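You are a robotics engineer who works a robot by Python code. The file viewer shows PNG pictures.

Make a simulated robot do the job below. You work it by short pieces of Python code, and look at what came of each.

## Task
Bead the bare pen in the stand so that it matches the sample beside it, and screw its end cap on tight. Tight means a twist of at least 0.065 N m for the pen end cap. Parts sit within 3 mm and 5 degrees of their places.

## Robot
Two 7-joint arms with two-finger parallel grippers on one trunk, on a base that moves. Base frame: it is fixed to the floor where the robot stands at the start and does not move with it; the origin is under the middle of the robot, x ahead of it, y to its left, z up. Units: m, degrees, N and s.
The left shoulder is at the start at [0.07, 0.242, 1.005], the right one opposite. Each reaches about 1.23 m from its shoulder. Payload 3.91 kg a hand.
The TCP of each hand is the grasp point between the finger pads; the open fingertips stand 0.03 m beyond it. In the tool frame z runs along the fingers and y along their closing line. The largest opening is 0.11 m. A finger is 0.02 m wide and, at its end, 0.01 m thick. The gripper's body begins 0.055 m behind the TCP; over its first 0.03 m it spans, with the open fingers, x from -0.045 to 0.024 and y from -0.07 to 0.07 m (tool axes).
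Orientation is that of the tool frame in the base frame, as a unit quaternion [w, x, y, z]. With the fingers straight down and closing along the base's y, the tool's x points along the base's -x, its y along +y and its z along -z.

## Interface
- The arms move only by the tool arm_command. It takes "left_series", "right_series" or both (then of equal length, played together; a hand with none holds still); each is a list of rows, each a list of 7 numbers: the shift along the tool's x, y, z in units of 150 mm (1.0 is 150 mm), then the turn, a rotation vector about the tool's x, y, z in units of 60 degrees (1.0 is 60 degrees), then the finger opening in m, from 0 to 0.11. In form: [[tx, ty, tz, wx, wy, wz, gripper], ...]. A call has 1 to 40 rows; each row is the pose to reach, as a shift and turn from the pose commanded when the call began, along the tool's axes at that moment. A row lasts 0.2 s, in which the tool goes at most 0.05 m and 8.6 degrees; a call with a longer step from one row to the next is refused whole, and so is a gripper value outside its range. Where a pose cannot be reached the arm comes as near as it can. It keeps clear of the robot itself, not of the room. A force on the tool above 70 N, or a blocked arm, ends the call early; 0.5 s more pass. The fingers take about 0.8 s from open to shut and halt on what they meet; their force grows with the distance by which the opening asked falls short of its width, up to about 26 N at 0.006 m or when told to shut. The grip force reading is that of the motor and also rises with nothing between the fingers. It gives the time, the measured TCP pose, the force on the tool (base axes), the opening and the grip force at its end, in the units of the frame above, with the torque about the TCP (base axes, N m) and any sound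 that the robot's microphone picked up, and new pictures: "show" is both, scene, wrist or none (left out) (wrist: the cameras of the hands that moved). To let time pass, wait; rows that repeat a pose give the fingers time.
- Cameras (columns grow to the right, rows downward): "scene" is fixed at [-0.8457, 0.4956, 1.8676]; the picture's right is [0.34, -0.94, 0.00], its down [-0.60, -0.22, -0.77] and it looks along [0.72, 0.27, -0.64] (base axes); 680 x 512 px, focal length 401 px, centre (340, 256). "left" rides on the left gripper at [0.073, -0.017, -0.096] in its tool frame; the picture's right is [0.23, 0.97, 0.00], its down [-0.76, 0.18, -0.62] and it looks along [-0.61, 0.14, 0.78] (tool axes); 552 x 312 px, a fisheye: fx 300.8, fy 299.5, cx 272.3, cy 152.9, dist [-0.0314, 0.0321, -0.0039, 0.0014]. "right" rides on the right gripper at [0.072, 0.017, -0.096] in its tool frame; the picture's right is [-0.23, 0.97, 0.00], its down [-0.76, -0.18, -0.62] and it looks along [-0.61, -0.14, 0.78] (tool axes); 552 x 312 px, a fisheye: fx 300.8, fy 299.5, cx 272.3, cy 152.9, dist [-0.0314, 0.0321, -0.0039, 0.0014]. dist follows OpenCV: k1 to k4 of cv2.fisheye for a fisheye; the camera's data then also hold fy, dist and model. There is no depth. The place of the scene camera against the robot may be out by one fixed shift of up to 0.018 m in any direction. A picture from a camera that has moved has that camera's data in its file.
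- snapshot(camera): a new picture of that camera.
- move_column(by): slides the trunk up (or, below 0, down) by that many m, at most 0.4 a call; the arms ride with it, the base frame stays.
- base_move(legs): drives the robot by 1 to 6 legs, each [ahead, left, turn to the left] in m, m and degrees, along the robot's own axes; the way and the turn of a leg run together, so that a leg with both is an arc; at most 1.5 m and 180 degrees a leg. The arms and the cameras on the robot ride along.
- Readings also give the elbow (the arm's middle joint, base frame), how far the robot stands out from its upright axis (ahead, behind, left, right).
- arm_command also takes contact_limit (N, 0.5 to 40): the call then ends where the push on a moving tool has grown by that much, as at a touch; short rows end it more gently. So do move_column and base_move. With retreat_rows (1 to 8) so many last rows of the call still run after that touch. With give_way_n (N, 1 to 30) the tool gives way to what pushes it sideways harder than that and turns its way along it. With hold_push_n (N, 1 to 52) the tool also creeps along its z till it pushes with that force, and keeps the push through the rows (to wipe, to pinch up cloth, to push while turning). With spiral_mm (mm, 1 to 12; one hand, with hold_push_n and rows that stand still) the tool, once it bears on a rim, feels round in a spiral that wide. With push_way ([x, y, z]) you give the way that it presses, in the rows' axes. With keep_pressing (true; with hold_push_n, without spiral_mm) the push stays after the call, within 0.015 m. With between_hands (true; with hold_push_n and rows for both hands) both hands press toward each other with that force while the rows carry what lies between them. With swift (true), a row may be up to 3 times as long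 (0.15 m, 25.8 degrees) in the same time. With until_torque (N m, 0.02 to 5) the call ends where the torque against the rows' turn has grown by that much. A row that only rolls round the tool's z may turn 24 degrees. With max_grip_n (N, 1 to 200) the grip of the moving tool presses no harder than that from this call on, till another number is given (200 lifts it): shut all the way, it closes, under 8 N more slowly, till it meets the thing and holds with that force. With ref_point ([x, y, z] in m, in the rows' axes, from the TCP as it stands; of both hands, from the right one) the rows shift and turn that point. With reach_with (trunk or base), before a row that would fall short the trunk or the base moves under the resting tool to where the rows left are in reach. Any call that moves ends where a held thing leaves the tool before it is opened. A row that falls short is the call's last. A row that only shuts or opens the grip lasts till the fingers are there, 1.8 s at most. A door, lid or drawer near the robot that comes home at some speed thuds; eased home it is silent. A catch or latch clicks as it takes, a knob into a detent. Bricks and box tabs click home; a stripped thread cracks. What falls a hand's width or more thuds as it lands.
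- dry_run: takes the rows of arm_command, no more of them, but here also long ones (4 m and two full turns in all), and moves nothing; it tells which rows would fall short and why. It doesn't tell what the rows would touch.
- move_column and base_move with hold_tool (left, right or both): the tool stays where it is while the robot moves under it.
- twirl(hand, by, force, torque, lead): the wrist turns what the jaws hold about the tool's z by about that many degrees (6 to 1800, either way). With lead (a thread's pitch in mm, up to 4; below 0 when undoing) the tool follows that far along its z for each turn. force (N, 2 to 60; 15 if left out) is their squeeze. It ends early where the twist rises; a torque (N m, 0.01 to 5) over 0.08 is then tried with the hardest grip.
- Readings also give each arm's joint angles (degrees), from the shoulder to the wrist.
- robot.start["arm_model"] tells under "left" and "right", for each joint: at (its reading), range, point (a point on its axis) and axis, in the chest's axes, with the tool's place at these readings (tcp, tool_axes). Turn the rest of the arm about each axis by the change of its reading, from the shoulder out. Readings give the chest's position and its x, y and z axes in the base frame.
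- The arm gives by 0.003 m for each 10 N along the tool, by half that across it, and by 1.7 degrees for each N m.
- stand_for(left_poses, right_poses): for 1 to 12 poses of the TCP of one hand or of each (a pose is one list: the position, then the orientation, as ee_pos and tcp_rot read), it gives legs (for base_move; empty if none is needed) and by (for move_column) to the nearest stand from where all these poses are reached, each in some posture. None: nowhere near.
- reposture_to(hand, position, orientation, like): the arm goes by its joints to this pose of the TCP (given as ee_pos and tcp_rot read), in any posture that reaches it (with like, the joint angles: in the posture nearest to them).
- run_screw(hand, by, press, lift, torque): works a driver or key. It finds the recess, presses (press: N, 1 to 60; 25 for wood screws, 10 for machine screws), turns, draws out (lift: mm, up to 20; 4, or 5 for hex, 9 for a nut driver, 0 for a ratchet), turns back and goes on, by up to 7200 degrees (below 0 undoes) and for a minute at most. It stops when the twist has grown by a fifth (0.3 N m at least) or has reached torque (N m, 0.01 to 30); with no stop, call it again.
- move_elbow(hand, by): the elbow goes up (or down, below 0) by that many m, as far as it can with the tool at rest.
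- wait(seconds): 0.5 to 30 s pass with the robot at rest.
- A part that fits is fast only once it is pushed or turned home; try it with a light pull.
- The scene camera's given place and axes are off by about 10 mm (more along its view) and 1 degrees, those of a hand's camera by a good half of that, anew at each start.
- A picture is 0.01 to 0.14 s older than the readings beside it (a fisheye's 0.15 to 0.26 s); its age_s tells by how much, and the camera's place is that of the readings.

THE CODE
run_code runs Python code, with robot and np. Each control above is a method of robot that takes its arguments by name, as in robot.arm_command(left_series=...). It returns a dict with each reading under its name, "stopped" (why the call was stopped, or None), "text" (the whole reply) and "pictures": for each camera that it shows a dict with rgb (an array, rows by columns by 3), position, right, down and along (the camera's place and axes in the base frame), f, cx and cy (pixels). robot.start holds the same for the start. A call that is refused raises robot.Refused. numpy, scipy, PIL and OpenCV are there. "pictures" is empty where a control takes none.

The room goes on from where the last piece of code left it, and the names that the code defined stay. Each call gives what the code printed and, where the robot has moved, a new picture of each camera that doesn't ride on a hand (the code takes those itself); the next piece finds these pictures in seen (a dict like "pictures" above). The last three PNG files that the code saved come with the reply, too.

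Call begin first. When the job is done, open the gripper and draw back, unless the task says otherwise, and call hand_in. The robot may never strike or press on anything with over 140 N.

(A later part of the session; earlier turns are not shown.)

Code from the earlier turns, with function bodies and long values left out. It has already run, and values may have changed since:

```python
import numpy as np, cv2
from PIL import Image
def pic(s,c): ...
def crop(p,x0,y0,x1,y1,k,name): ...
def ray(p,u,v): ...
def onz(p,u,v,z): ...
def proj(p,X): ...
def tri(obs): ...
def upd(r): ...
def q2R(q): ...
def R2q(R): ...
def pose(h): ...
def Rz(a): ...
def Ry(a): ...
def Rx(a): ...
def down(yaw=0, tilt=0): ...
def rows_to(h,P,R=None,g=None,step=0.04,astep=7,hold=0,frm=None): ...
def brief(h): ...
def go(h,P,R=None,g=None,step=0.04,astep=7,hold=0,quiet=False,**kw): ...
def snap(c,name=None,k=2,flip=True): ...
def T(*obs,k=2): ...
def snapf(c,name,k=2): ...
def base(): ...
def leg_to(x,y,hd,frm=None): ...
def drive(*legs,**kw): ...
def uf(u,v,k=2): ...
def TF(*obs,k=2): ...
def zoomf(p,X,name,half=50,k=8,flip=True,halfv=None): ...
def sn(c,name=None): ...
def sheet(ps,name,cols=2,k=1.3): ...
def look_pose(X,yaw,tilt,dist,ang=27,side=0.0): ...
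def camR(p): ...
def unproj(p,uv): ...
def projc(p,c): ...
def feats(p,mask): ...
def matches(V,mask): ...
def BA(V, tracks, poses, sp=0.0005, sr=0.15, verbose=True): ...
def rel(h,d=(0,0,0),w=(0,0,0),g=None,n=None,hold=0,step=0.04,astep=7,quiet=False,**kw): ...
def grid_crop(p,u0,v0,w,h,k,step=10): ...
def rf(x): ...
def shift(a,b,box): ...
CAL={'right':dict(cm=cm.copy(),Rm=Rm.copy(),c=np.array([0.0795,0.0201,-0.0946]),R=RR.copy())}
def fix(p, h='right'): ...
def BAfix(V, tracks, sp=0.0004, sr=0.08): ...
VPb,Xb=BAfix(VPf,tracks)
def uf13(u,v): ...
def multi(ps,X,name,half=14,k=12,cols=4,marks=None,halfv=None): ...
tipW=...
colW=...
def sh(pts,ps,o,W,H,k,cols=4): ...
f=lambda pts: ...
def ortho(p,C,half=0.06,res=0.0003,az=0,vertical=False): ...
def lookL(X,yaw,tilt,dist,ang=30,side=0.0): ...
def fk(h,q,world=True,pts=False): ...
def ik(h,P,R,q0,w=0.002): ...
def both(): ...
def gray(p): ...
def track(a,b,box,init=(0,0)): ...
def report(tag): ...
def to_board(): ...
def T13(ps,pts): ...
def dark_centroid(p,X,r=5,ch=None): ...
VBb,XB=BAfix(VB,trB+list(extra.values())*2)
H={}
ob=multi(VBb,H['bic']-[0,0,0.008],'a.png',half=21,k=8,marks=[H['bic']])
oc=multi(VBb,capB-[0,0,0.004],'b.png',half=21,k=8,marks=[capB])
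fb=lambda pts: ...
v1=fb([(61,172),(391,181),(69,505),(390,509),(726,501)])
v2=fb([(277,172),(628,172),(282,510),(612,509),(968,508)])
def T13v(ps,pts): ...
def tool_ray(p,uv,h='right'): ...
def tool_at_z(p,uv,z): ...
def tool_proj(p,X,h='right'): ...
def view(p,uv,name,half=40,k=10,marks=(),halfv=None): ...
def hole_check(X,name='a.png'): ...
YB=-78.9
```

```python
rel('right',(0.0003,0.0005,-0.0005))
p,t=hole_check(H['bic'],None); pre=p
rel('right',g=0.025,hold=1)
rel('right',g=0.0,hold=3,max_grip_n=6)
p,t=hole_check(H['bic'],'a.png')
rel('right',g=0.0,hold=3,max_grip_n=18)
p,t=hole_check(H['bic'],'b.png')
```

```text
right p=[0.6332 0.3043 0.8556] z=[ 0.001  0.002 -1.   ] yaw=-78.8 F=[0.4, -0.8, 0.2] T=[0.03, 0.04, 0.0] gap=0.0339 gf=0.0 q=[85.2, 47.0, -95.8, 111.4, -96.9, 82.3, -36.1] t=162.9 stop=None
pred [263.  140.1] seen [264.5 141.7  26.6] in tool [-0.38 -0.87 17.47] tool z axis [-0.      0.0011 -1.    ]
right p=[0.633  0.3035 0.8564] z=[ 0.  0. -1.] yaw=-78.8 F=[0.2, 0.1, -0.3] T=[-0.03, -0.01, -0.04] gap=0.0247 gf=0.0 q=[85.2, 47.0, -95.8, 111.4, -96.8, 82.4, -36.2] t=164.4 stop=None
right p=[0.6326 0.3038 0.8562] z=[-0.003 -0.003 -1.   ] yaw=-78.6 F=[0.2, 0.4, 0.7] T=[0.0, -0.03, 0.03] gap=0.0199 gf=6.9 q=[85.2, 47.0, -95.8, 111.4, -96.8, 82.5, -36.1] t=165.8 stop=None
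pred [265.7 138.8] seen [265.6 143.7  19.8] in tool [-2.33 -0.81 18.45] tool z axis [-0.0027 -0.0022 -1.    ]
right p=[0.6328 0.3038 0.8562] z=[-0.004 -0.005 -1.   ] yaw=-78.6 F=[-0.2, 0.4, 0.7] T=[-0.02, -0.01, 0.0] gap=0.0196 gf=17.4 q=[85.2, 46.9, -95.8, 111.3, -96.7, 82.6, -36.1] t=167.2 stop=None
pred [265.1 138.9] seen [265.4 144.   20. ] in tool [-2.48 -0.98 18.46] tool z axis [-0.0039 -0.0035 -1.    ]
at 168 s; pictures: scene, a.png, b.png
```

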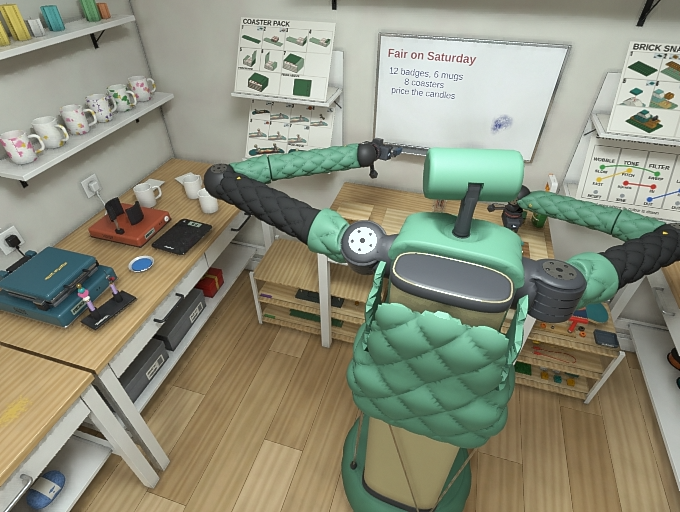

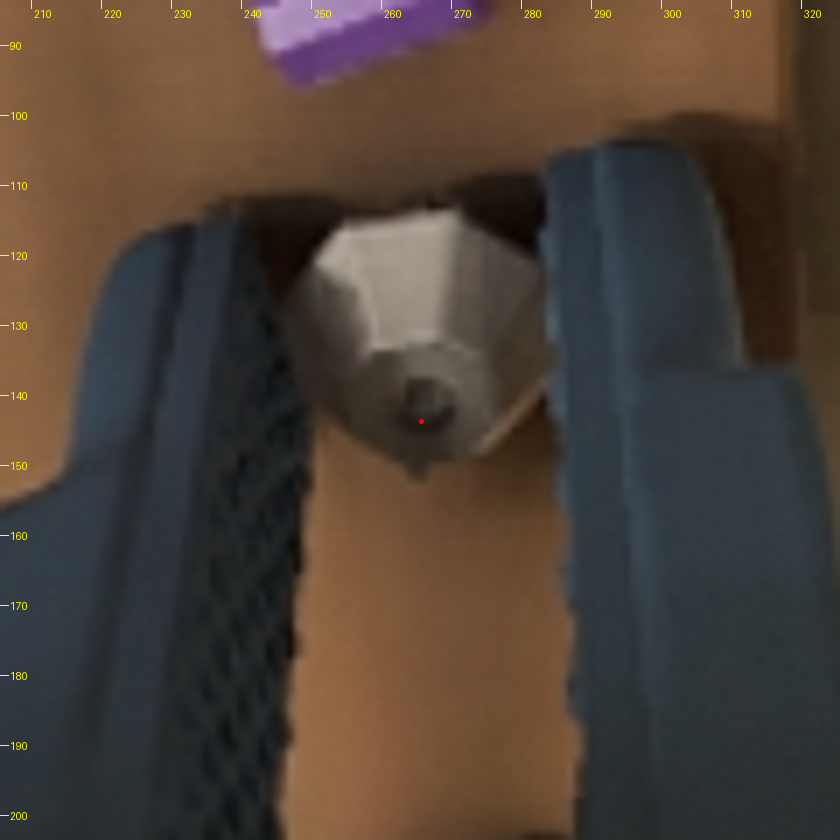

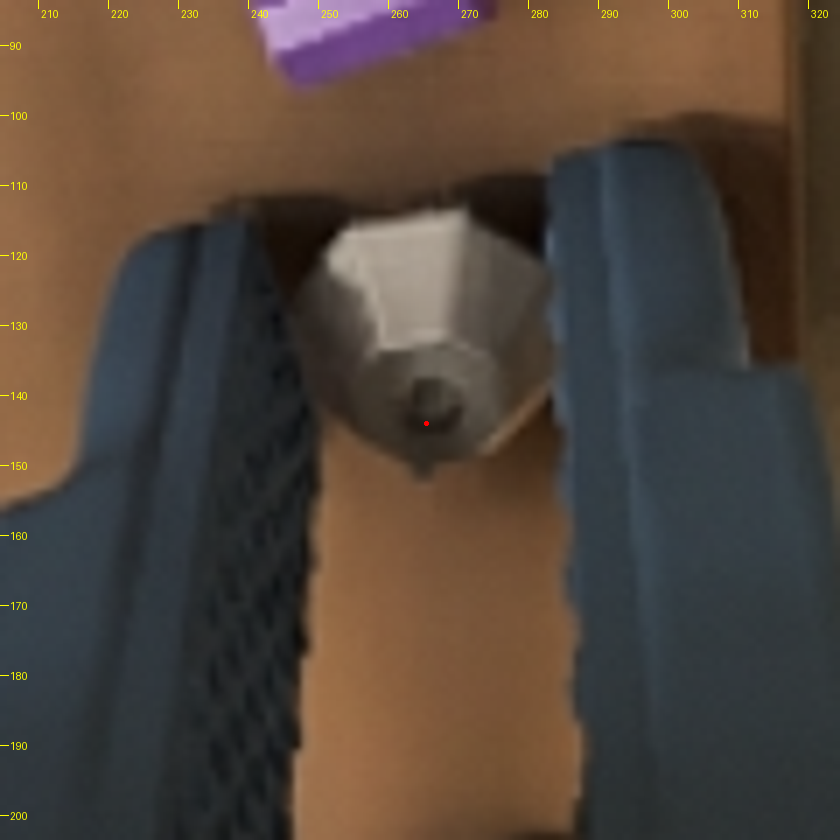

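```python
held0=p
rel('right',(0,0,-0.02),step=0.005)
rel('right',(0,0,-0.08),step=0.03)
p=sn('right'); view(p,(266,135),'a.png',half=40,k=10)
go('right',[0.55,0.32,1.15],down(-70))
def to_pen():
    drive(leg_to(-0.18,0.48,0))
    drive(leg_to(-0.18,0.48,90))
    drive(leg_to(-0.18,0.77,90))
to_pen()
print(brief('right'));print(brief('left'))
p=sn('right'); view(p,(266,135),'b.png',half=40,k=10)
```

```text
right p=[0.6316 0.3048 0.8765] z=[-0.004 -0.005 -1.   ] yaw=-78.6 F=[0.4, 0.1, 0.2] T=[-0.04, 0.0, -0.03] gap=0.0196 gf=17.5 q=[86.3, 47.2, -94.9, 111.8, -95.5, 83.9, -36.1] t=169.0 stop=None
right p=[0.6331 0.3052 0.9557] z=[-0.004 -0.005 -1.   ] yaw=-78.6 F=[0.3, 0.1, 1.0] T=[-0.02, -0.02, -0.01] gap=0.0196 gf=17.3 q=[91.4, 47.5, -93.0, 112.5, -90.1, 88.0, -36.1] t=170.0 stop=None
right p=[0.548  0.3183 1.1506] z=[ 0.004 -0.001 -1.   ] yaw=-70.5 F=[0.4, 0.0, -0.2] T=[0.01, 0.03, -0.01] gap=0.0196 gf=16.9 q=[103.6, 48.9, -83.7, 119.8, -74.4, 99.4, -36.6] t=172.1 stop=None
base [-0.1779  0.4837  0.1   ] None [0.726, 0.27, 0.859, 0.706] 173.8
base [-0.1753  0.4775 89.9   ] None [0.725, 0.27, 0.859, 0.707] 178.1
base [-0.182   0.7716 90.4   ] None [0.724, 0.27, 0.859, 0.707] 181.3
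right p=[-0.0207  1.402   1.1511] z=[-0.001  0.006 -1.   ] yaw=20.0 F=[0.3, -0.3, 0.3] T=[0.02, -0.02, 0.03] gap=0.0196 gf=17.2 q=[103.5, 48.9, -83.6, 120.0, -74.4, 99.3, -36.9] t=181.3 stop=None
left p=[-0.545   1.4512  1.1705] z=[ 0.135  0.956 -0.261] yaw=82.0 F=[0.4, 0.4, -0.5] T=[-0.02, -0.04, -0.01] gap=0.1099 gf=0.0 q=[123.4, 81.1, -115.9, 137.1, 29.5, -48.7, 74.9] t=181.3 stop=None
at 182 s; pictures: scene, a.png, b.png
```

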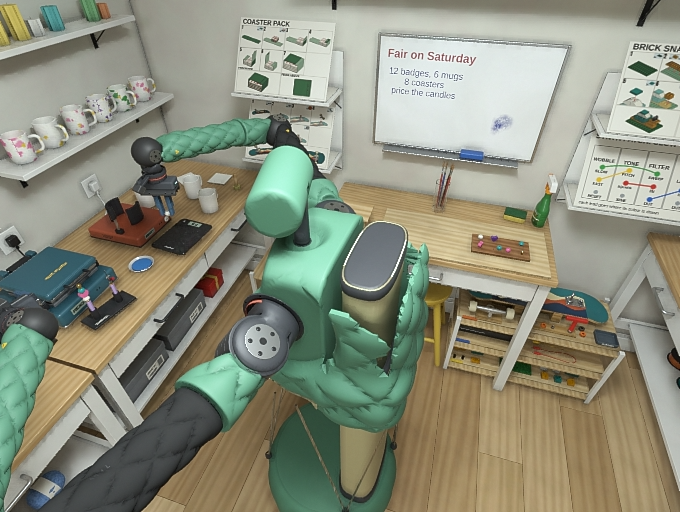

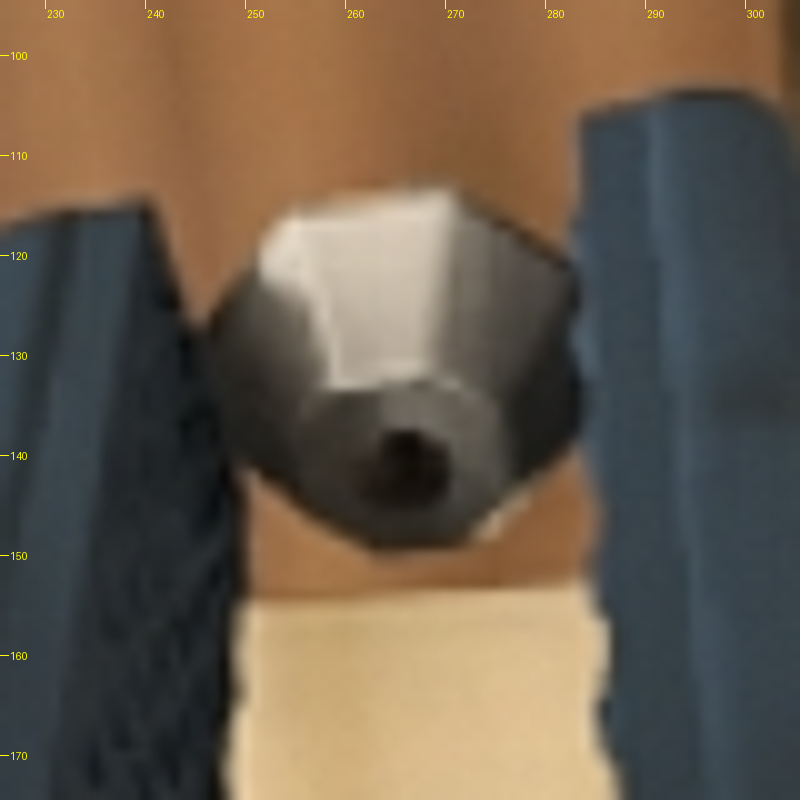

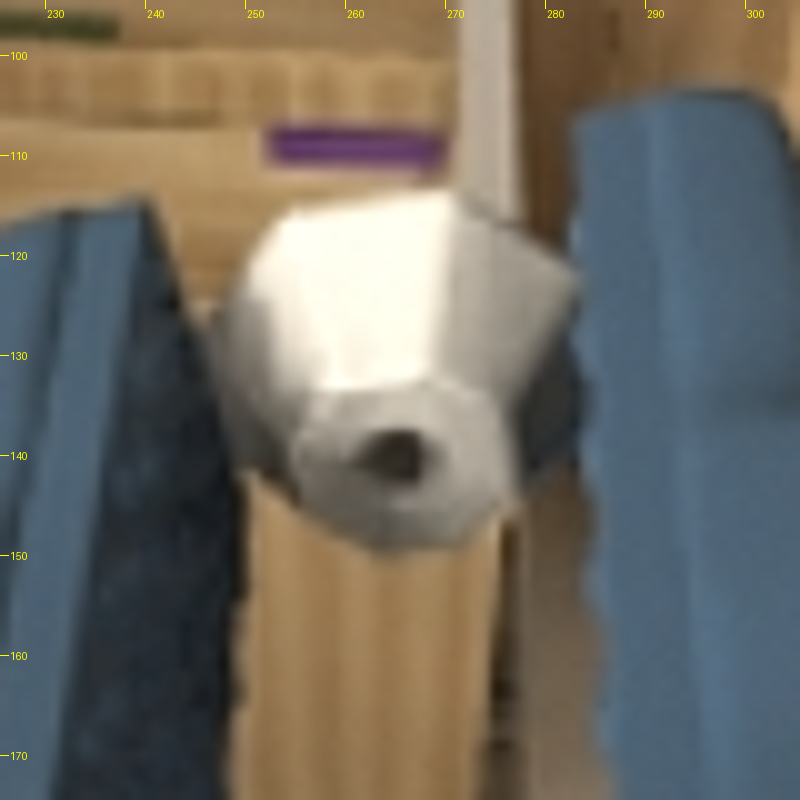

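```python
def left_watch(yaw=82,X=None,dist=0.2):
    global RLc
    P,R=lookL(tipW if X is None else X,yaw,75,dist)
    back=Rz(yaw)@[-1,0,0]
    go('left',P+back*0.04+[0,0,0.06],R); go('left',P,R); RLc=R
Y1=14.4
go('right',[tipW[0],tipW[1],1.10],down(Y1))
left_watch(98)
go('right',[tipW[0],tipW[1],1.023],down(Y1),step=0.02)
r_,l_=both(); rf_=fix(r_)
print(proj(rf_,tipW),proj(rf_,colW),rf_['tool'])
S=Image.new('RGB',(1400,1000))
S.paste(view(r_,(266,110),None,half=35,halfv=50,k=10,marks=[proj(rf_,tipW),proj(rf_,colW)]),(0,0))
S.paste(view(l_,proj(l_,tipW),None,half=35,halfv=50,k=10),(700,0)); S.save('a.png')
Image.fromarray(l_['rgb'][::-1,::-1]).resize((1104,624),Image.BICUBIC).save('b.png')
```

```text
right p=[-0.198   1.5733  1.1009] z=[-0.002  0.004 -1.   ] yaw=14.2 F=[0.1, -0.5, 0.0] T=[-0.01, 0.03, -0.02] gap=0.0196 gf=17.1 q=[99.3, 24.9, -88.0, 92.0, -81.8, 95.1, -36.4] t=183.7 stop=None
left p=[-0.1754  1.4525  1.0176] z=[-0.132  0.956 -0.263] yaw=97.9 F=[0.4, 0.7, -0.1] T=[0.01, -0.03, -0.03] gap=0.1099 gf=0.0 q=[100.5, 24.1, -111.0, 129.9, 18.3, -105.3, 115.1] t=186.7 stop=None
left p=[-0.1817  1.4966  0.9621] z=[-0.134  0.958 -0.255] yaw=97.9 F=[1.2, -0.7, 0.6] T=[0.03, -0.01, 0.0] gap=0.1099 gf=0.2 q=[97.5, 24.3, -114.6, 124.2, 13.3, -100.3, 115.3] t=187.7 stop=None
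right p=[-0.2017  1.5736  1.023 ] z=[-0.002  0.002 -1.   ] yaw=14.2 F=[0.6, -0.4, -0.3] T=[0.0, -0.01, 0.0] gap=0.0196 gf=17.2 q=[95.6, 25.0, -90.1, 93.7, -85.5, 91.6, -35.3] t=189.7 stop=None
[266.33939664 103.48679354] [267.47366484  65.44963025] (array([-0.20085923,  1.57340262,  1.02381744]), array([[-0.96922384, -0.24616625, -0.00270543],
       [-0.246171  ,  0.96922512,  0.00158604],
       [ 0.00223174,  0.00220323, -0.99999508]]))
at 190 s; pictures: scene, a.png, b.png
```

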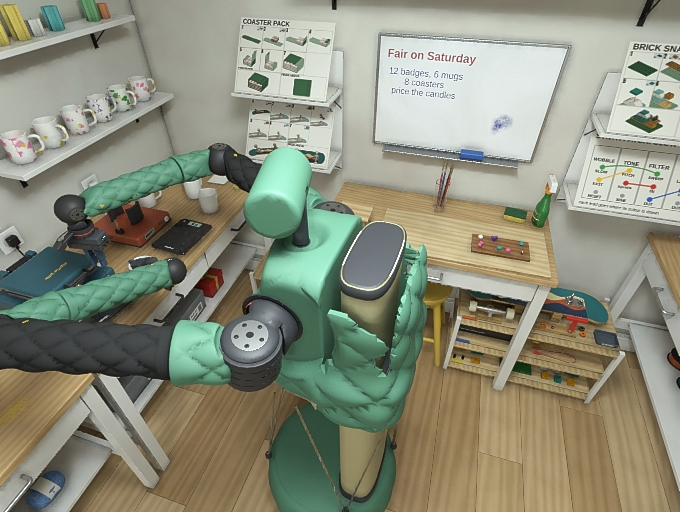

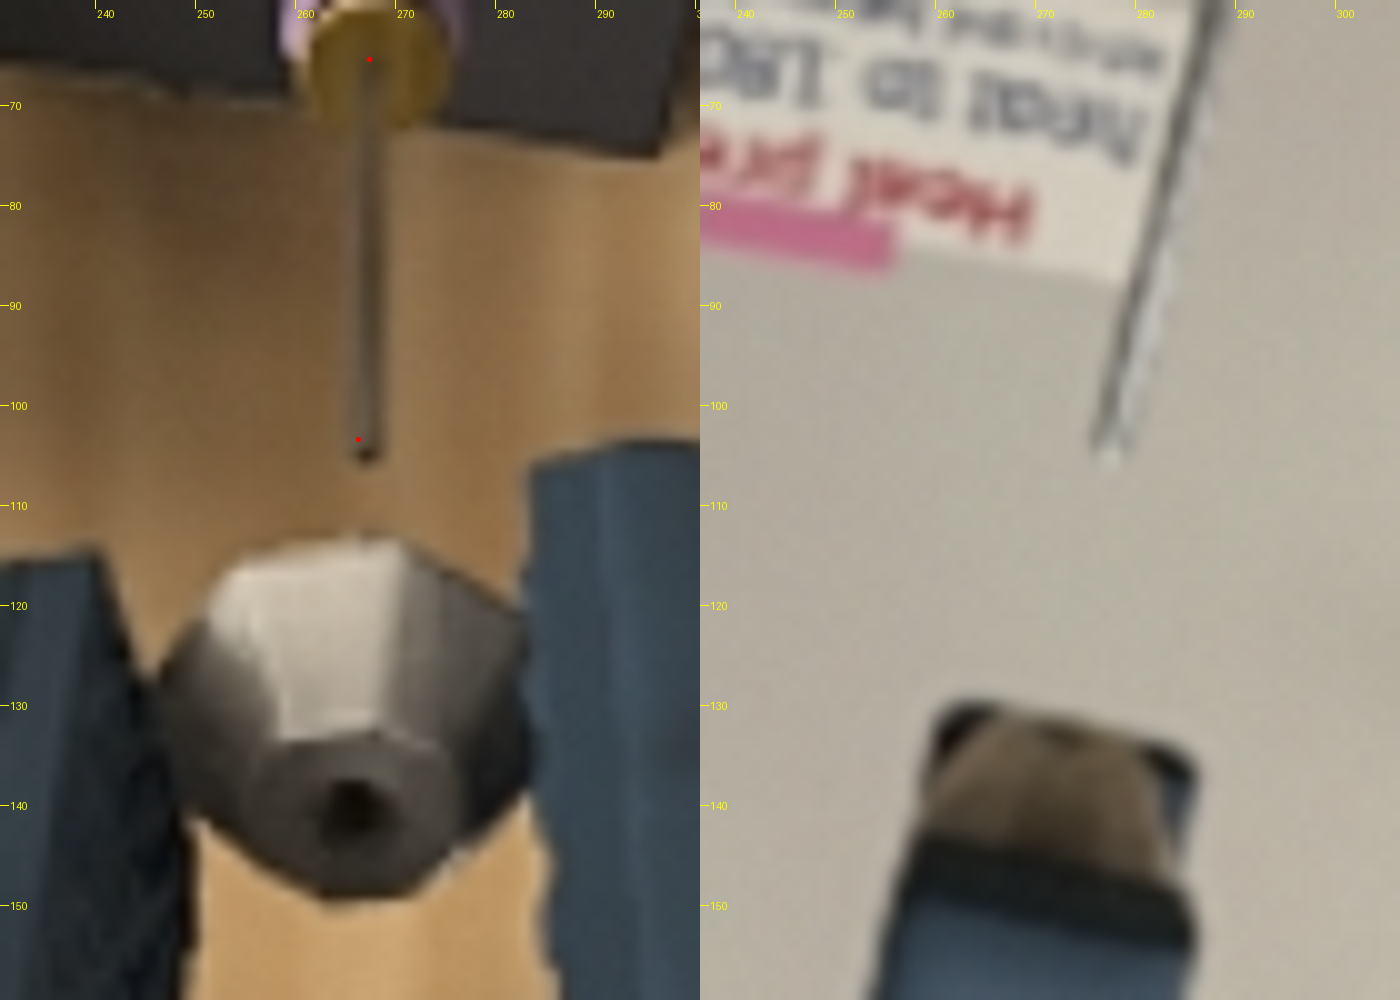

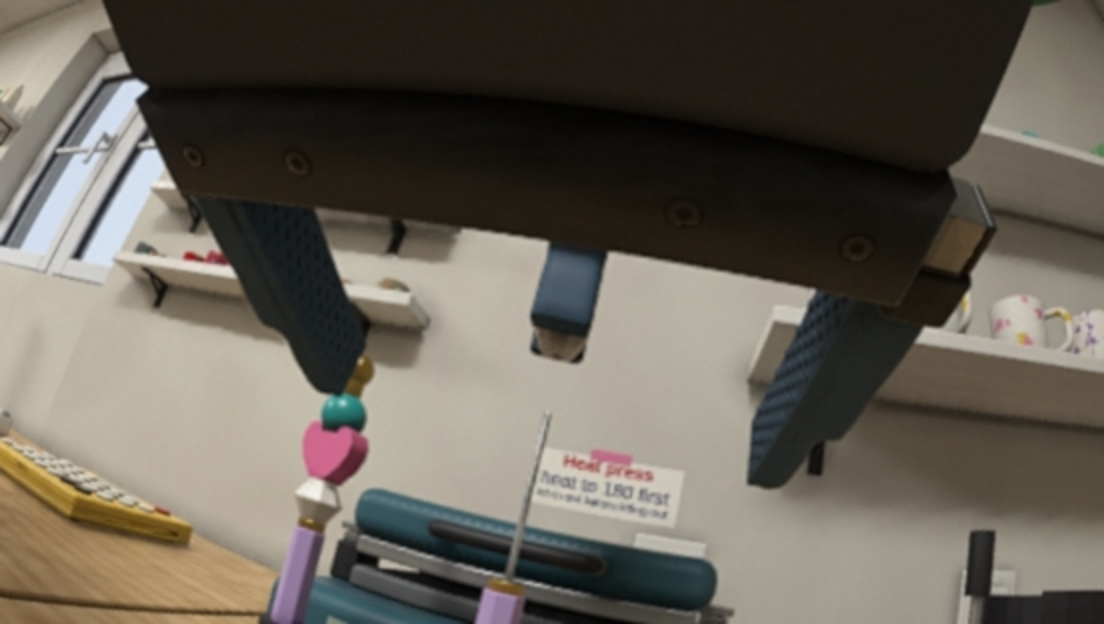

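```python
from PIL import ImageDraw
def rect(p,X,w=0.036,zlo=-0.03,zhi=0.04,res=0.00007,gain=1.0):
    d=np.array(X)-p['position']; d[2]=0; d/=np.linalg.norm(d); ex=np.array([d[1],-d[0],0])
    a=np.arange(-w/2,w/2,res); b=np.arange(zhi,zlo,-res); A,B=np.meshgrid(a,b)
    Xs=np.array(X)+A[...,None]*ex+B[...,None]*np.array([0,0,1.])
    uv=projc(p,(Xs.reshape(-1,3)-p['position'])@camR(p)).reshape(*A.shape,2).astype(np.float32)
    im=cv2.remap(p['rgb'],uv[...,0],uv[...,1],cv2.INTER_CUBIC)
    if gain!=1: im=(255*(im/255.)**(1/gain)).astype(np.uint8)
    return im,a,b,ex
def draw_rect(im,a,b,lines=()):
    I=Image.fromarray(im); d=ImageDraw.Draw(I); res=a[1]-a[0]
    for m in range(-30,31):
        x=(m*1e-3-a[0])/res
        for y0 in (0,I.height-10): d.line([x,y0,x,y0+(10 if m%5==0 else 5)],fill=(255,255,0))
        if m%5==0: d.text((x+2,10),str(m),fill=(255,255,0))
    for m in range(-100,101):
        y=(b[0]-m*1e-3)/res; d.line([0,y,10 if m%5==0 else 5,y],fill=(255,255,0))
        if m%5==0: d.text((12,y-5),str(m),fill=(255,255,0))
    for (x0,sl) in lines:
        for k in range(0,len(b),12):
            x=(x0+sl*b[k]-a[0])/res; d.line([x,k,x,k+3],fill=(255,0,0))
    return I
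def rod_line(im,a,b,zr=(-0.022,-0.003),guess=0.0,span=0.005):
    # centre of the rod = centre of its deviation from the local background
    res=a[1]-a[0]; out=[]
    for z in np.arange(zr[0],zr[1],0.002):
        k=int((b[0]-z)/res); row=im[max(k-10,0):k+10].astype(float).mean(0)
        g=np.linalg.norm(np.gradient(cv2.GaussianBlur(row[None],(0,0),1.5)[0],axis=0),axis=1)
        hw=int(round(0.00135/res)); sc_=np.sqrt(np.roll(g,hw)*np.roll(g,-hw)); sc_=np.convolve(sc_,np.ones(9),'same'); sc_[np.abs(a-guess)>span]=0
        out.append((z,a[np.argmax(sc_)]))
    return np.array(out)
def stereo(name='a.png',zlo=-0.03,zhi=0.04,zr=(-0.028,-0.003),zrR=(-0.05,-0.02),X=None,gain=1.4):
    r_,l_=both(); rf_=fix(r_); X=tipW if X is None else X
    imR,aR,bR_,exR=rect(rf_,X,zlo=zlo-0.025,zhi=zhi+0.01,res=0.0001,w=0.05,gain=gain); imL,aL,bL,exL=rect(l_,X,zlo=zlo,zhi=zhi,res=0.000067,w=0.044,gain=gain)
    oR=rod_line(imR,aR,bR_,zrR,span=0.003); oL=rod_line(imL,aL,bL,zr,span=0.006)
    xR=np.median(oR[:,1]); xL=np.median(oL[:,1])
    print('rod R',np.round(oR[:,1]*1e3,1),'\nrod L',np.round(oL[:,1]*1e3,1)); print('exR',np.round(exR,2),'exL',np.round(exL,2),'tool',np.round(rf_['tool'][0],4),np.round(rf_['tool'][1][:,2],4))
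    A=draw_rect(imR,aR,bR_,[(xR,0)]); B=draw_rect(imL,aL,bL,[(xL,0)])
    S=Image.new('RGB',(A.width+B.width,max(A.height,B.height))); S.paste(A,(0,0)); S.paste(B,(A.width,0)); S.save(name)
    return dict(r=rf_,l=l_,exR=exR,exL=exL,xR=xR,xL=xL,R=(imR,aR,bR_),L=(imL,aL,bL))
rel('right',(0,0,0.015),step=0.005,contact_limit=3)
s=stereo()
```

```text
right p=[-0.2008  1.5746  1.0079] z=[-0.002  0.002 -1.   ] yaw=14.2 F=[0.2, 0.1, 0.1] T=[0.0, 0.01, 0.0] gap=0.0196 gf=17.2 q=[94.7, 25.0, -90.5, 93.7, -86.4, 90.9, -35.4] t=191.2 stop=None
rod R [-2.9 -2.8 -1.5 -0.3 -0.3 -0.3 -0.3 -0.2 -0.2 -0.3 -0.2 -0.  -0.3 -0.5
 -0.4] 
rod L [-2.1 -1.2 -1.1 -2.  -2.  -1.7 -1.9 -1.9 -2.3 -2.2 -2.4 -2.3 -2.3]
exR [-0.01 -1.    0.  ] exL [0.97 0.25 0.  ] tool [-0.1999  1.5746  1.0078] [-0.0022  0.002  -1.    ]
at 192 s; pictures: scene, a.png
```

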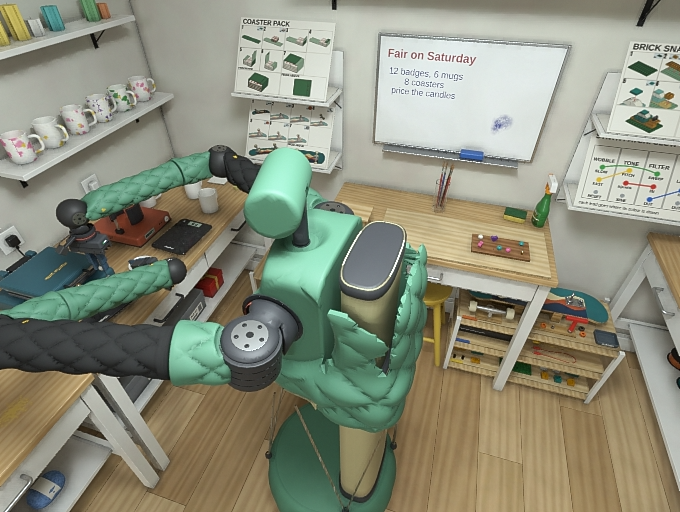

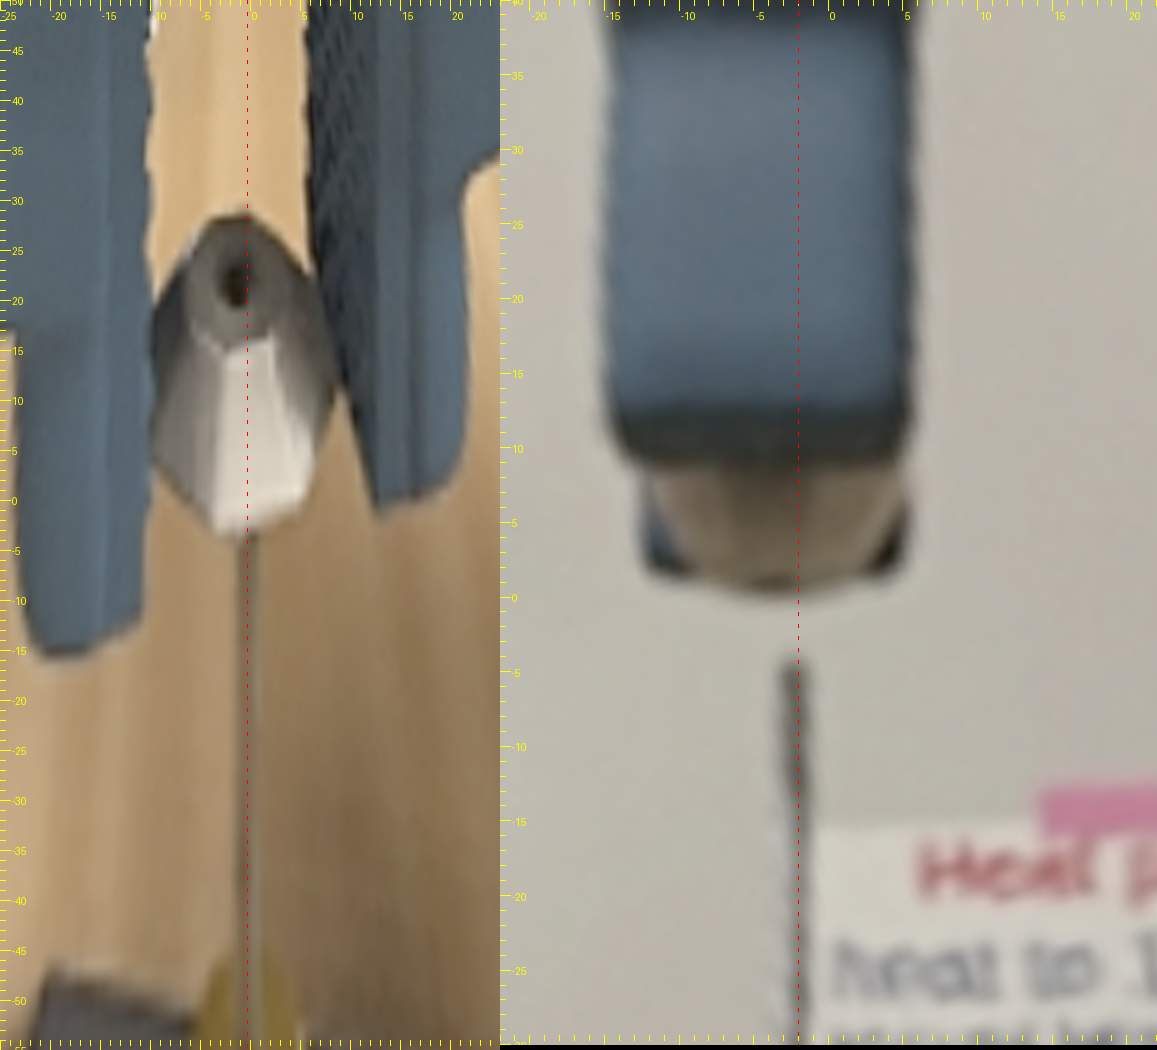

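```python
def nudge(s,dR,dL,dz=0.0,**kw):
    d=np.linalg.solve(np.array([s['exR'][:2],s['exL'][:2]]),np.array([dR,dL])*1e-3)
    R=s['r']['tool'][1]; dt=R.T@np.array([d[0],d[1],dz*1e-3]); print('move',np.round(d*1e3,2))
    return rel('right',dt,n=max(2,int(abs(dz)/2)),**kw)
nudge(s,1.25,1.45,-1)
s=stereo(zlo=-0.022,zhi=0.025,zr=(-0.014,-0.005),zrR=(-0.04,-0.012))
```

```text
move [ 1.83 -1.27]
right p=[-0.1996  1.5729  1.0068] z=[-0.002  0.004 -1.   ] yaw=14.2 F=[-0.1, 0.1, -0.3] T=[0.0, -0.01, -0.01] gap=0.0196 gf=16.8 q=[94.6, 25.2, -90.5, 93.9, -86.4, 90.8, -35.4] t=192.4 stop=None
rod R [0.4 0.4 0.4 0.5 0.5 0.5 0.4 0.4 0.3 0.3 0.3 0.3 0.3 0.3] 
rod L [-1.9 -2.4 -2.2 -2.4 -2.3]
exR [-0. -1.  0.] exL [0.97 0.25 0.  ] tool [-0.1989  1.5737  1.0062] [-0.0017  0.002  -1.    ]
at 193 s; pictures: scene, a.png
```

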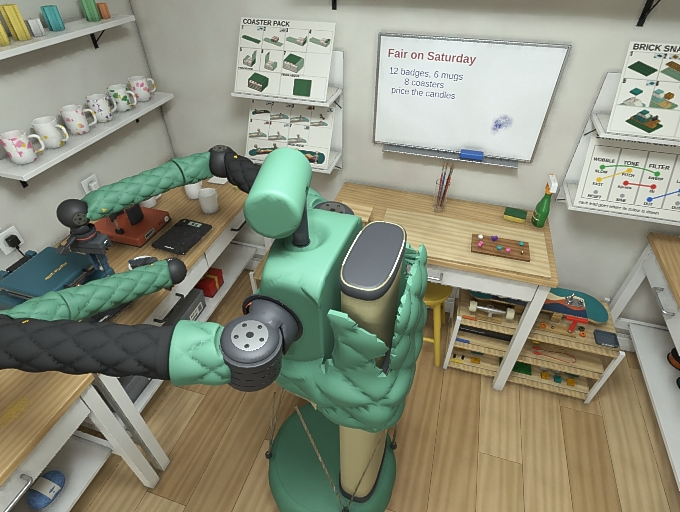

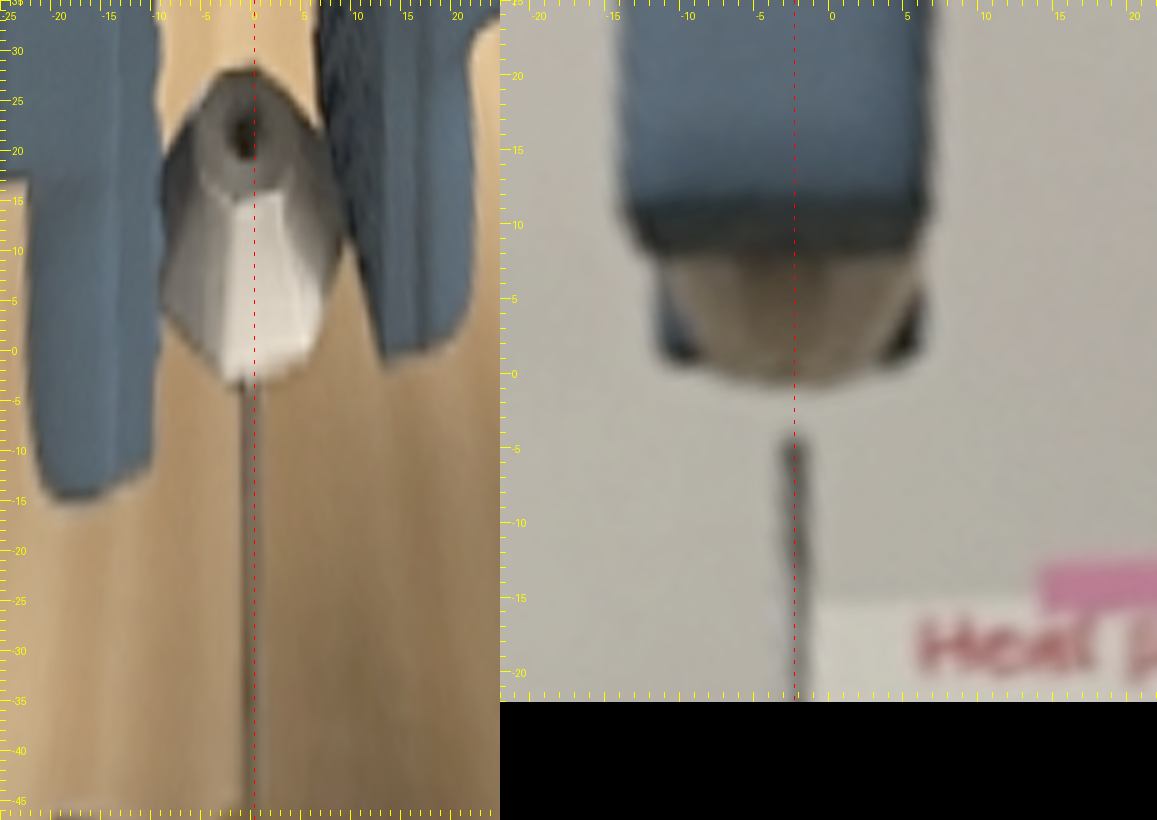

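```python
nudge(s,0.75,0.0,-1)
s=stereo(zlo=-0.022,zhi=0.025,zr=(-0.014,-0.005),zrR=(-0.04,-0.012))
```

```text
move [ 0.2  -0.75]
right p=[-0.2002  1.5727  1.0058] z=[-0.002  0.002 -1.   ] yaw=14.2 F=[-0.1, -0.4, 0.1] T=[-0.01, 0.02, 0.02] gap=0.0196 gf=17.4 q=[94.6, 25.2, -90.6, 94.0, -86.5, 90.8, -35.3] t=193.5 stop=None
rod R [0.8 0.8 0.8 0.8 0.8 0.8 0.8 0.8 0.7 0.6 0.6 0.6 0.5 0.6] 
rod L [-1.9 -2.4 -2.2 -2.4 -2.3]
exR [ 0.01 -1.    0.  ] exL [0.97 0.25 0.  ] tool [-0.1996  1.5725  1.0055] [-0.003   0.0027 -1.    ]
at 194 s; pictures: scene, a.png
```

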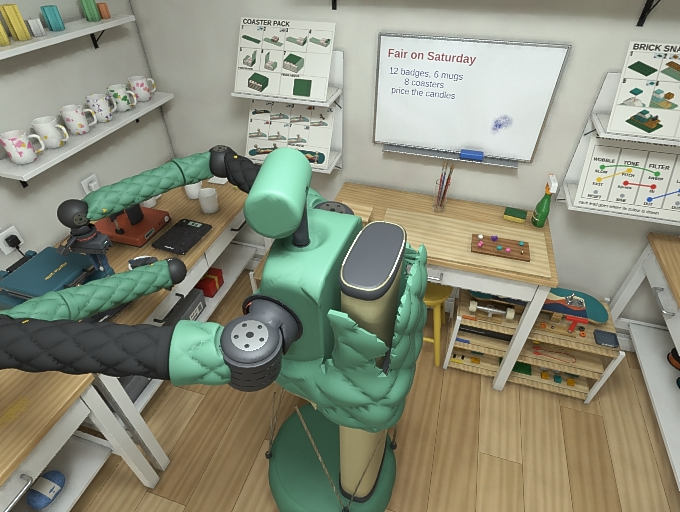

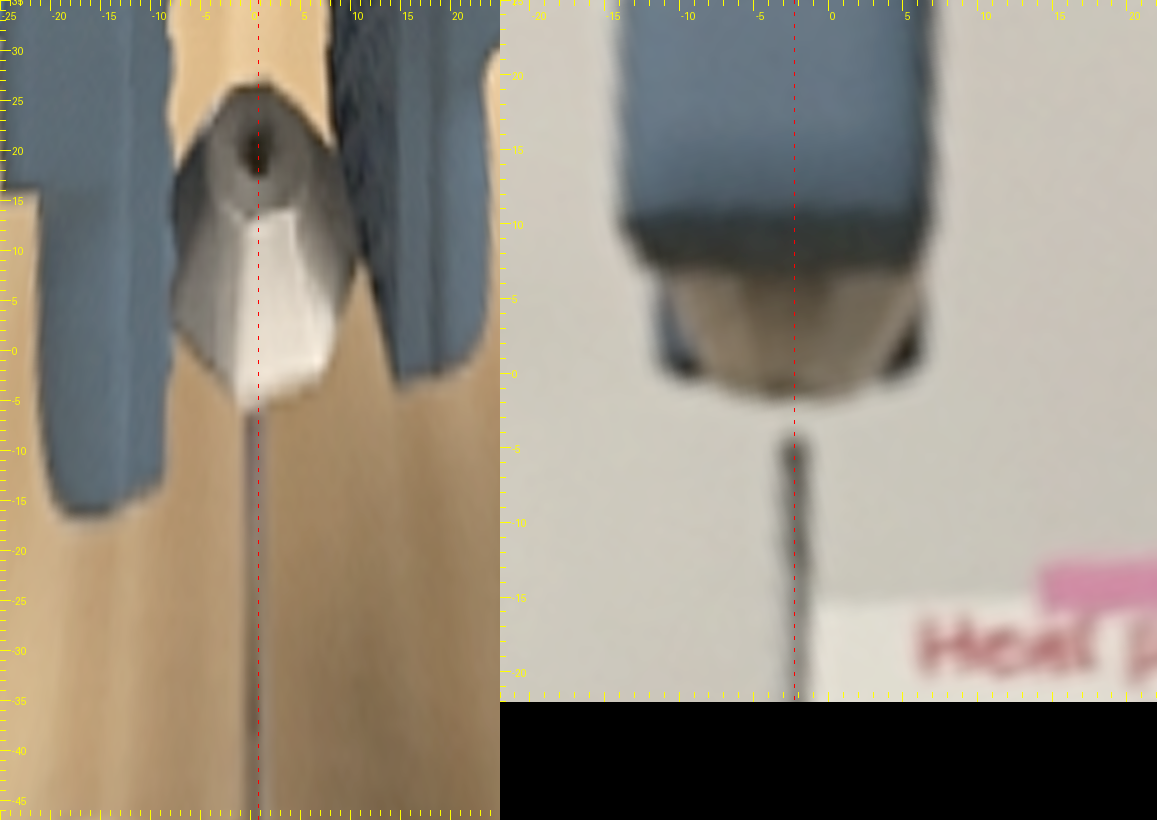

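```python
r=rel('right',(0,0,0.009),n=12,contact_limit=2)
s=stereo(zlo=-0.022,zhi=0.025,zr=(-0.02,-0.014),zrR=(-0.045,-0.02)); print(brief('right'))
```

```text
right p=[-0.1993  1.5721  0.9977] z=[-0.002  0.002 -1.   ] yaw=14.2 F=[0.2, 0.5, -0.3] T=[0.02, -0.01, -0.01] gap=0.0196 gf=17.1 q=[94.0, 25.3, -90.8, 94.2, -87.0, 90.3, -35.2] t=196.9 stop=None
rod R [0.5 0.6 0.6 0.6 0.7 0.7 0.7 0.7 0.7 0.7 0.7 0.7 0.7] 
rod L [-2.4 -2.2 -2.2]
exR [ 0.02 -1.    0.  ] exL [0.97 0.25 0.  ] tool [-0.1983  1.5718  0.9967] [-0.0023  0.002  -1.    ]
right p=[-0.1994  1.5721  0.9977] z=[-0.002  0.002 -1.   ] yaw=14.2 F=[1.0, 0.2, -0.1] T=[0.0, 0.0, 0.01] gap=0.0196 gf=17.1 q=[94.0, 25.3, -90.8, 94.2, -87.0, 90.3, -35.2] t=197.4 stop=None
at 197 s; pictures: scene, a.png
```

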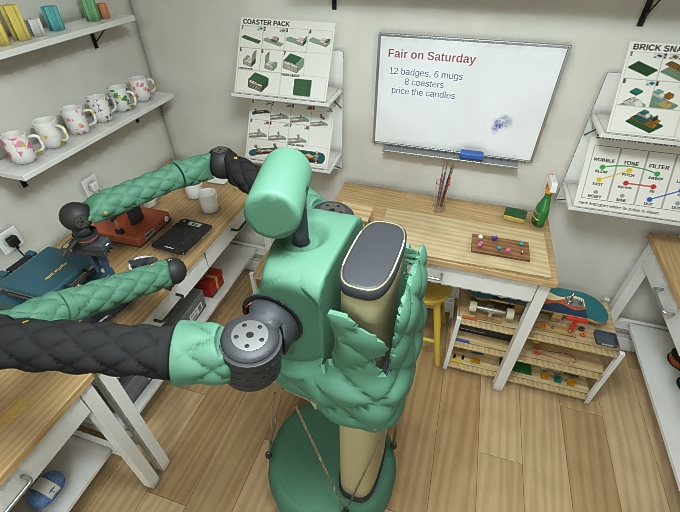

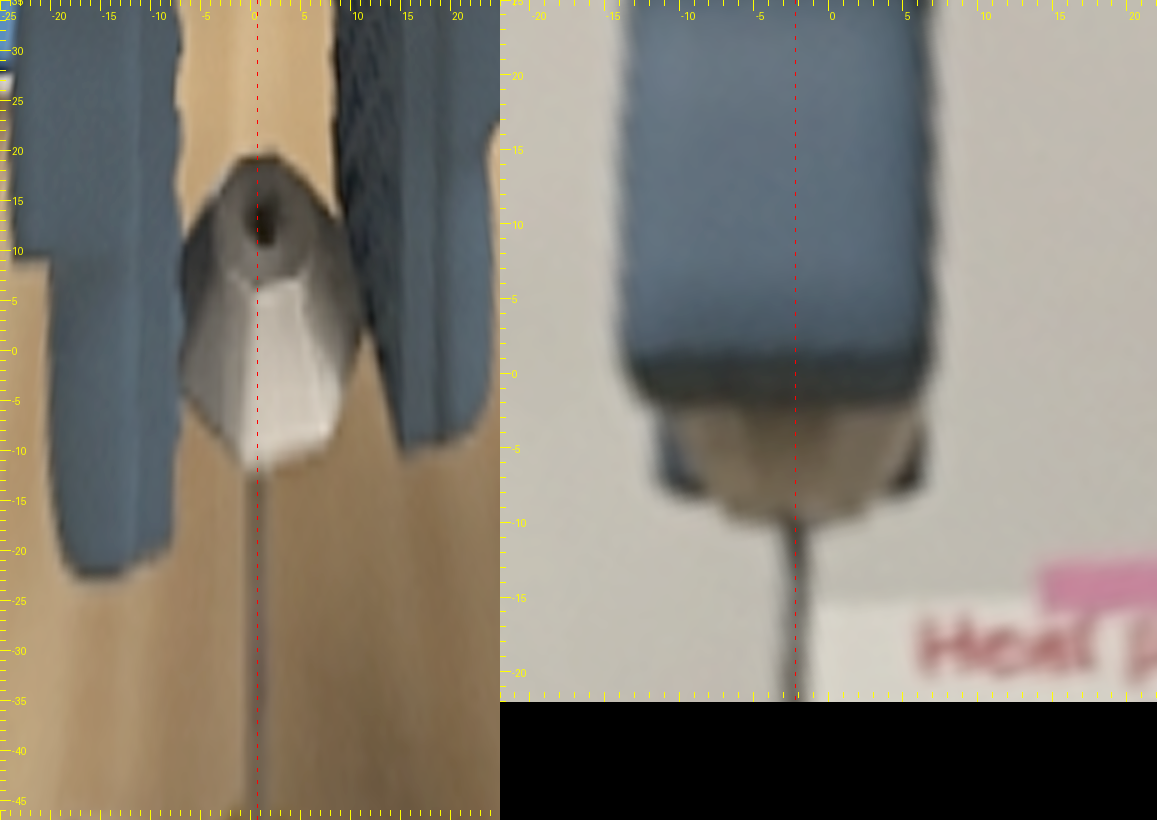

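```python
nudge(s,-0.4,0,-25,contact_limit=2.5)
s=stereo(zlo=-0.07,zhi=0.0,zr=(-0.06,-0.045),zrR=(-0.012,-0.003)); print(brief('right'))
Image.fromarray(s['l']['rgb'][::-1,::-1]).resize((1104,624),Image.BICUBIC).save('b.png')
```

```text
move [-0.1  0.4]
right p=[-0.1994  1.5725  0.9717] z=[-0.002  0.002 -1.   ] yaw=14.2 F=[-0.5, -0.6, -0.3] T=[0.0, -0.02, -0.03] gap=0.0196 gf=17.5 q=[92.6, 25.3, -91.6, 94.4, -88.4, 89.0, -35.1] t=200.3 stop=None
rod R [-0.1 -2.1  2.7  0.4  0.2] 
rod L [-4.2 -2.8 -2.7 -2.8 -2.8 -2.6 -2.4 -2.4]
exR [ 0.01 -1.    0.  ] exL [0.97 0.25 0.  ] tool [-0.1987  1.5724  0.971 ] [-0.0013  0.002  -1.    ]
right p=[-0.1996  1.5725  0.9714] z=[-0.002  0.002 -1.   ] yaw=14.2 F=[0.2, -0.8, 0.2] T=[0.03, -0.02, 0.0] gap=0.0196 gf=17.6 q=[92.6, 25.3, -91.6, 94.4, -88.4, 89.0, -35.1] t=200.8 stop=None
at 201 s; pictures: scene, a.png, b.png
```

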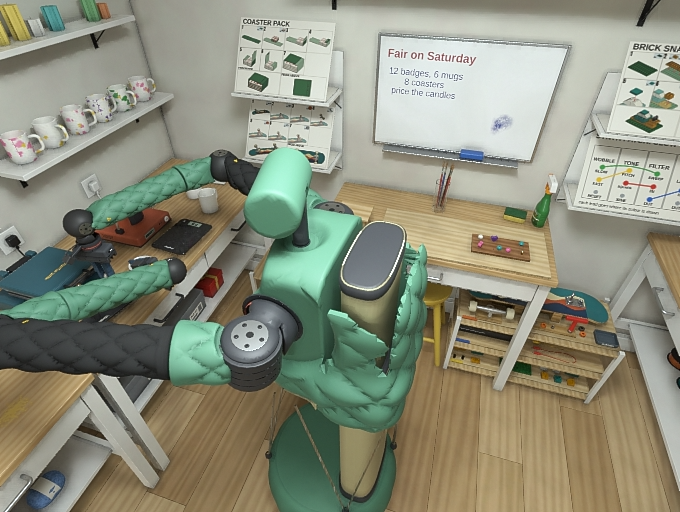

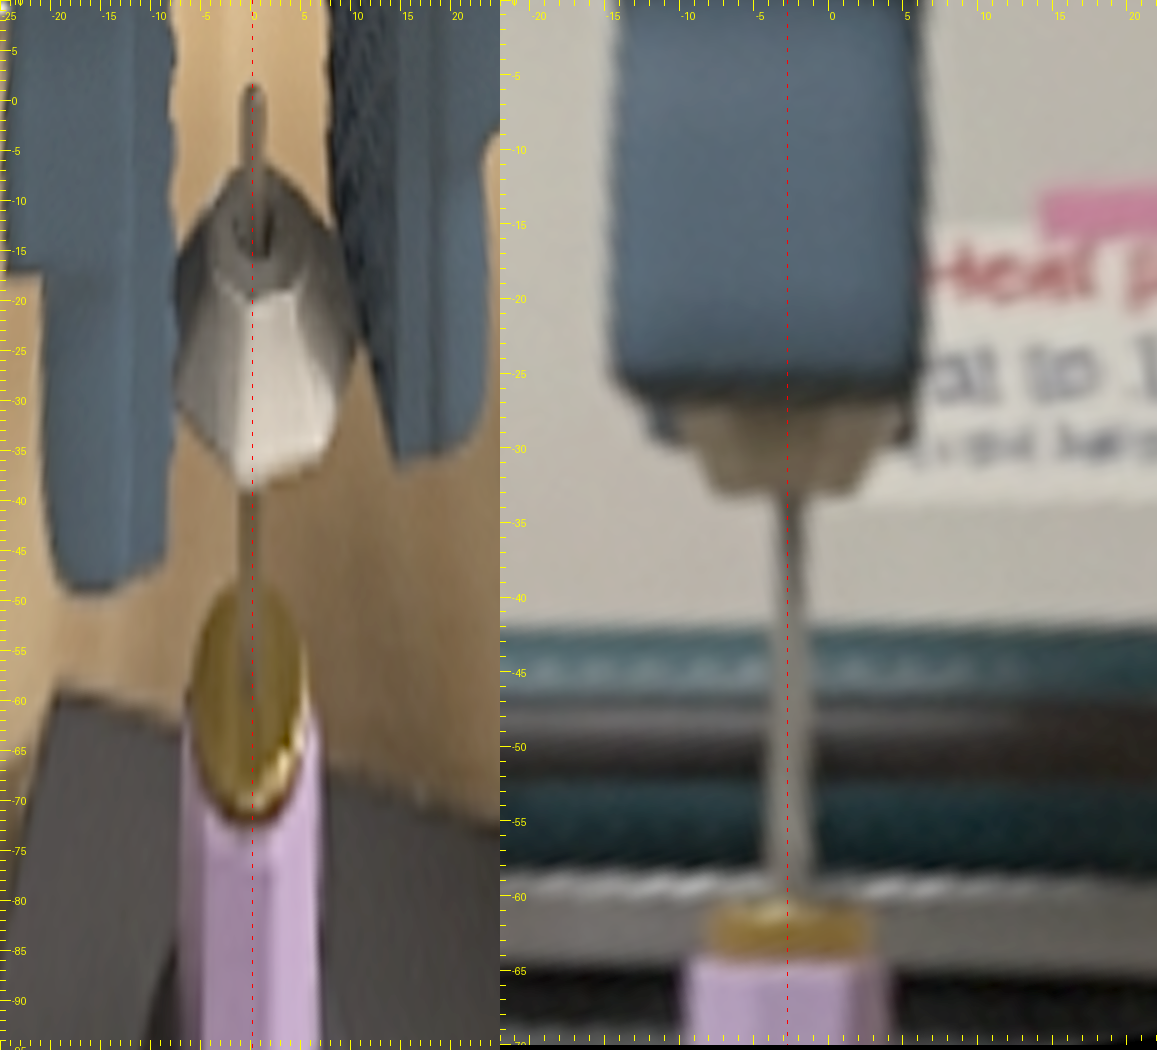

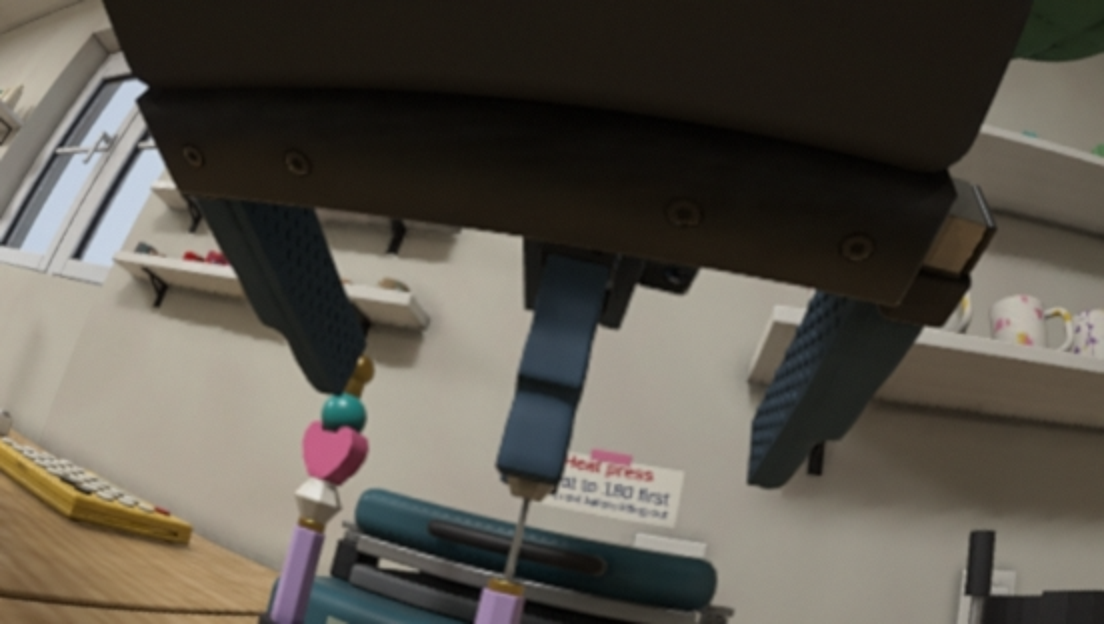

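```python
rel('right',(0,0,0.025),n=12,contact_limit=2.5)
rel('right',(0,0,0.003),n=6,contact_limit=2)
s=stereo(zlo=-0.075,zhi=-0.02,zr=(-0.06,-0.045),zrR=(-0.03,-0.003)); print(brief('right'))
```

```text
right p=[-0.1995  1.5717  0.9457] z=[ 0.001 -0.008 -1.   ] yaw=14.4 F=[0.0, 0.8, 0.1] T=[0.0, -0.02, -0.01] gap=0.0196 gf=17.3 q=[92.6, 25.1, -93.5, 94.0, -88.1, 87.5, -35.3] t=203.6 stop=None
right p=[-0.1989  1.5729  0.9431] z=[ 0.001 -0.008 -1.   ] yaw=14.4 F=[-0.1, -0.5, -0.8] T=[0.02, 0.02, 0.02] gap=0.0196 gf=17.2 q=[92.5, 25.1, -93.5, 94.0, -88.2, 87.4, -35.3] t=205.0 stop=None
rod R [-0.2 -0.1 -0.2 -0.2 -0.2 -0.2 -0.2 -0.1 -0.1 -0.1 -0.1 -0.  -0.  -0. ] 
rod L [-2.9  4.2  2.9  5.3  5.9  5.9  5.9  5.7]
exR [-0. -1.  0.] exL [0.97 0.25 0.  ] tool [-0.1978  1.573   0.9427] [ 9.0e-04 -6.8e-03 -1.0e+00]
right p=[-0.1989  1.5728  0.9431] z=[ 0.001 -0.008 -1.   ] yaw=14.4 F=[0.0, 0.3, 0.1] T=[-0.01, 0.0, -0.02] gap=0.0196 gf=17.3 q=[92.5, 25.1, -93.5, 94.0, -88.2, 87.4, -35.3] t=205.6 stop=None
at 206 s; pictures: scene, a.png
```

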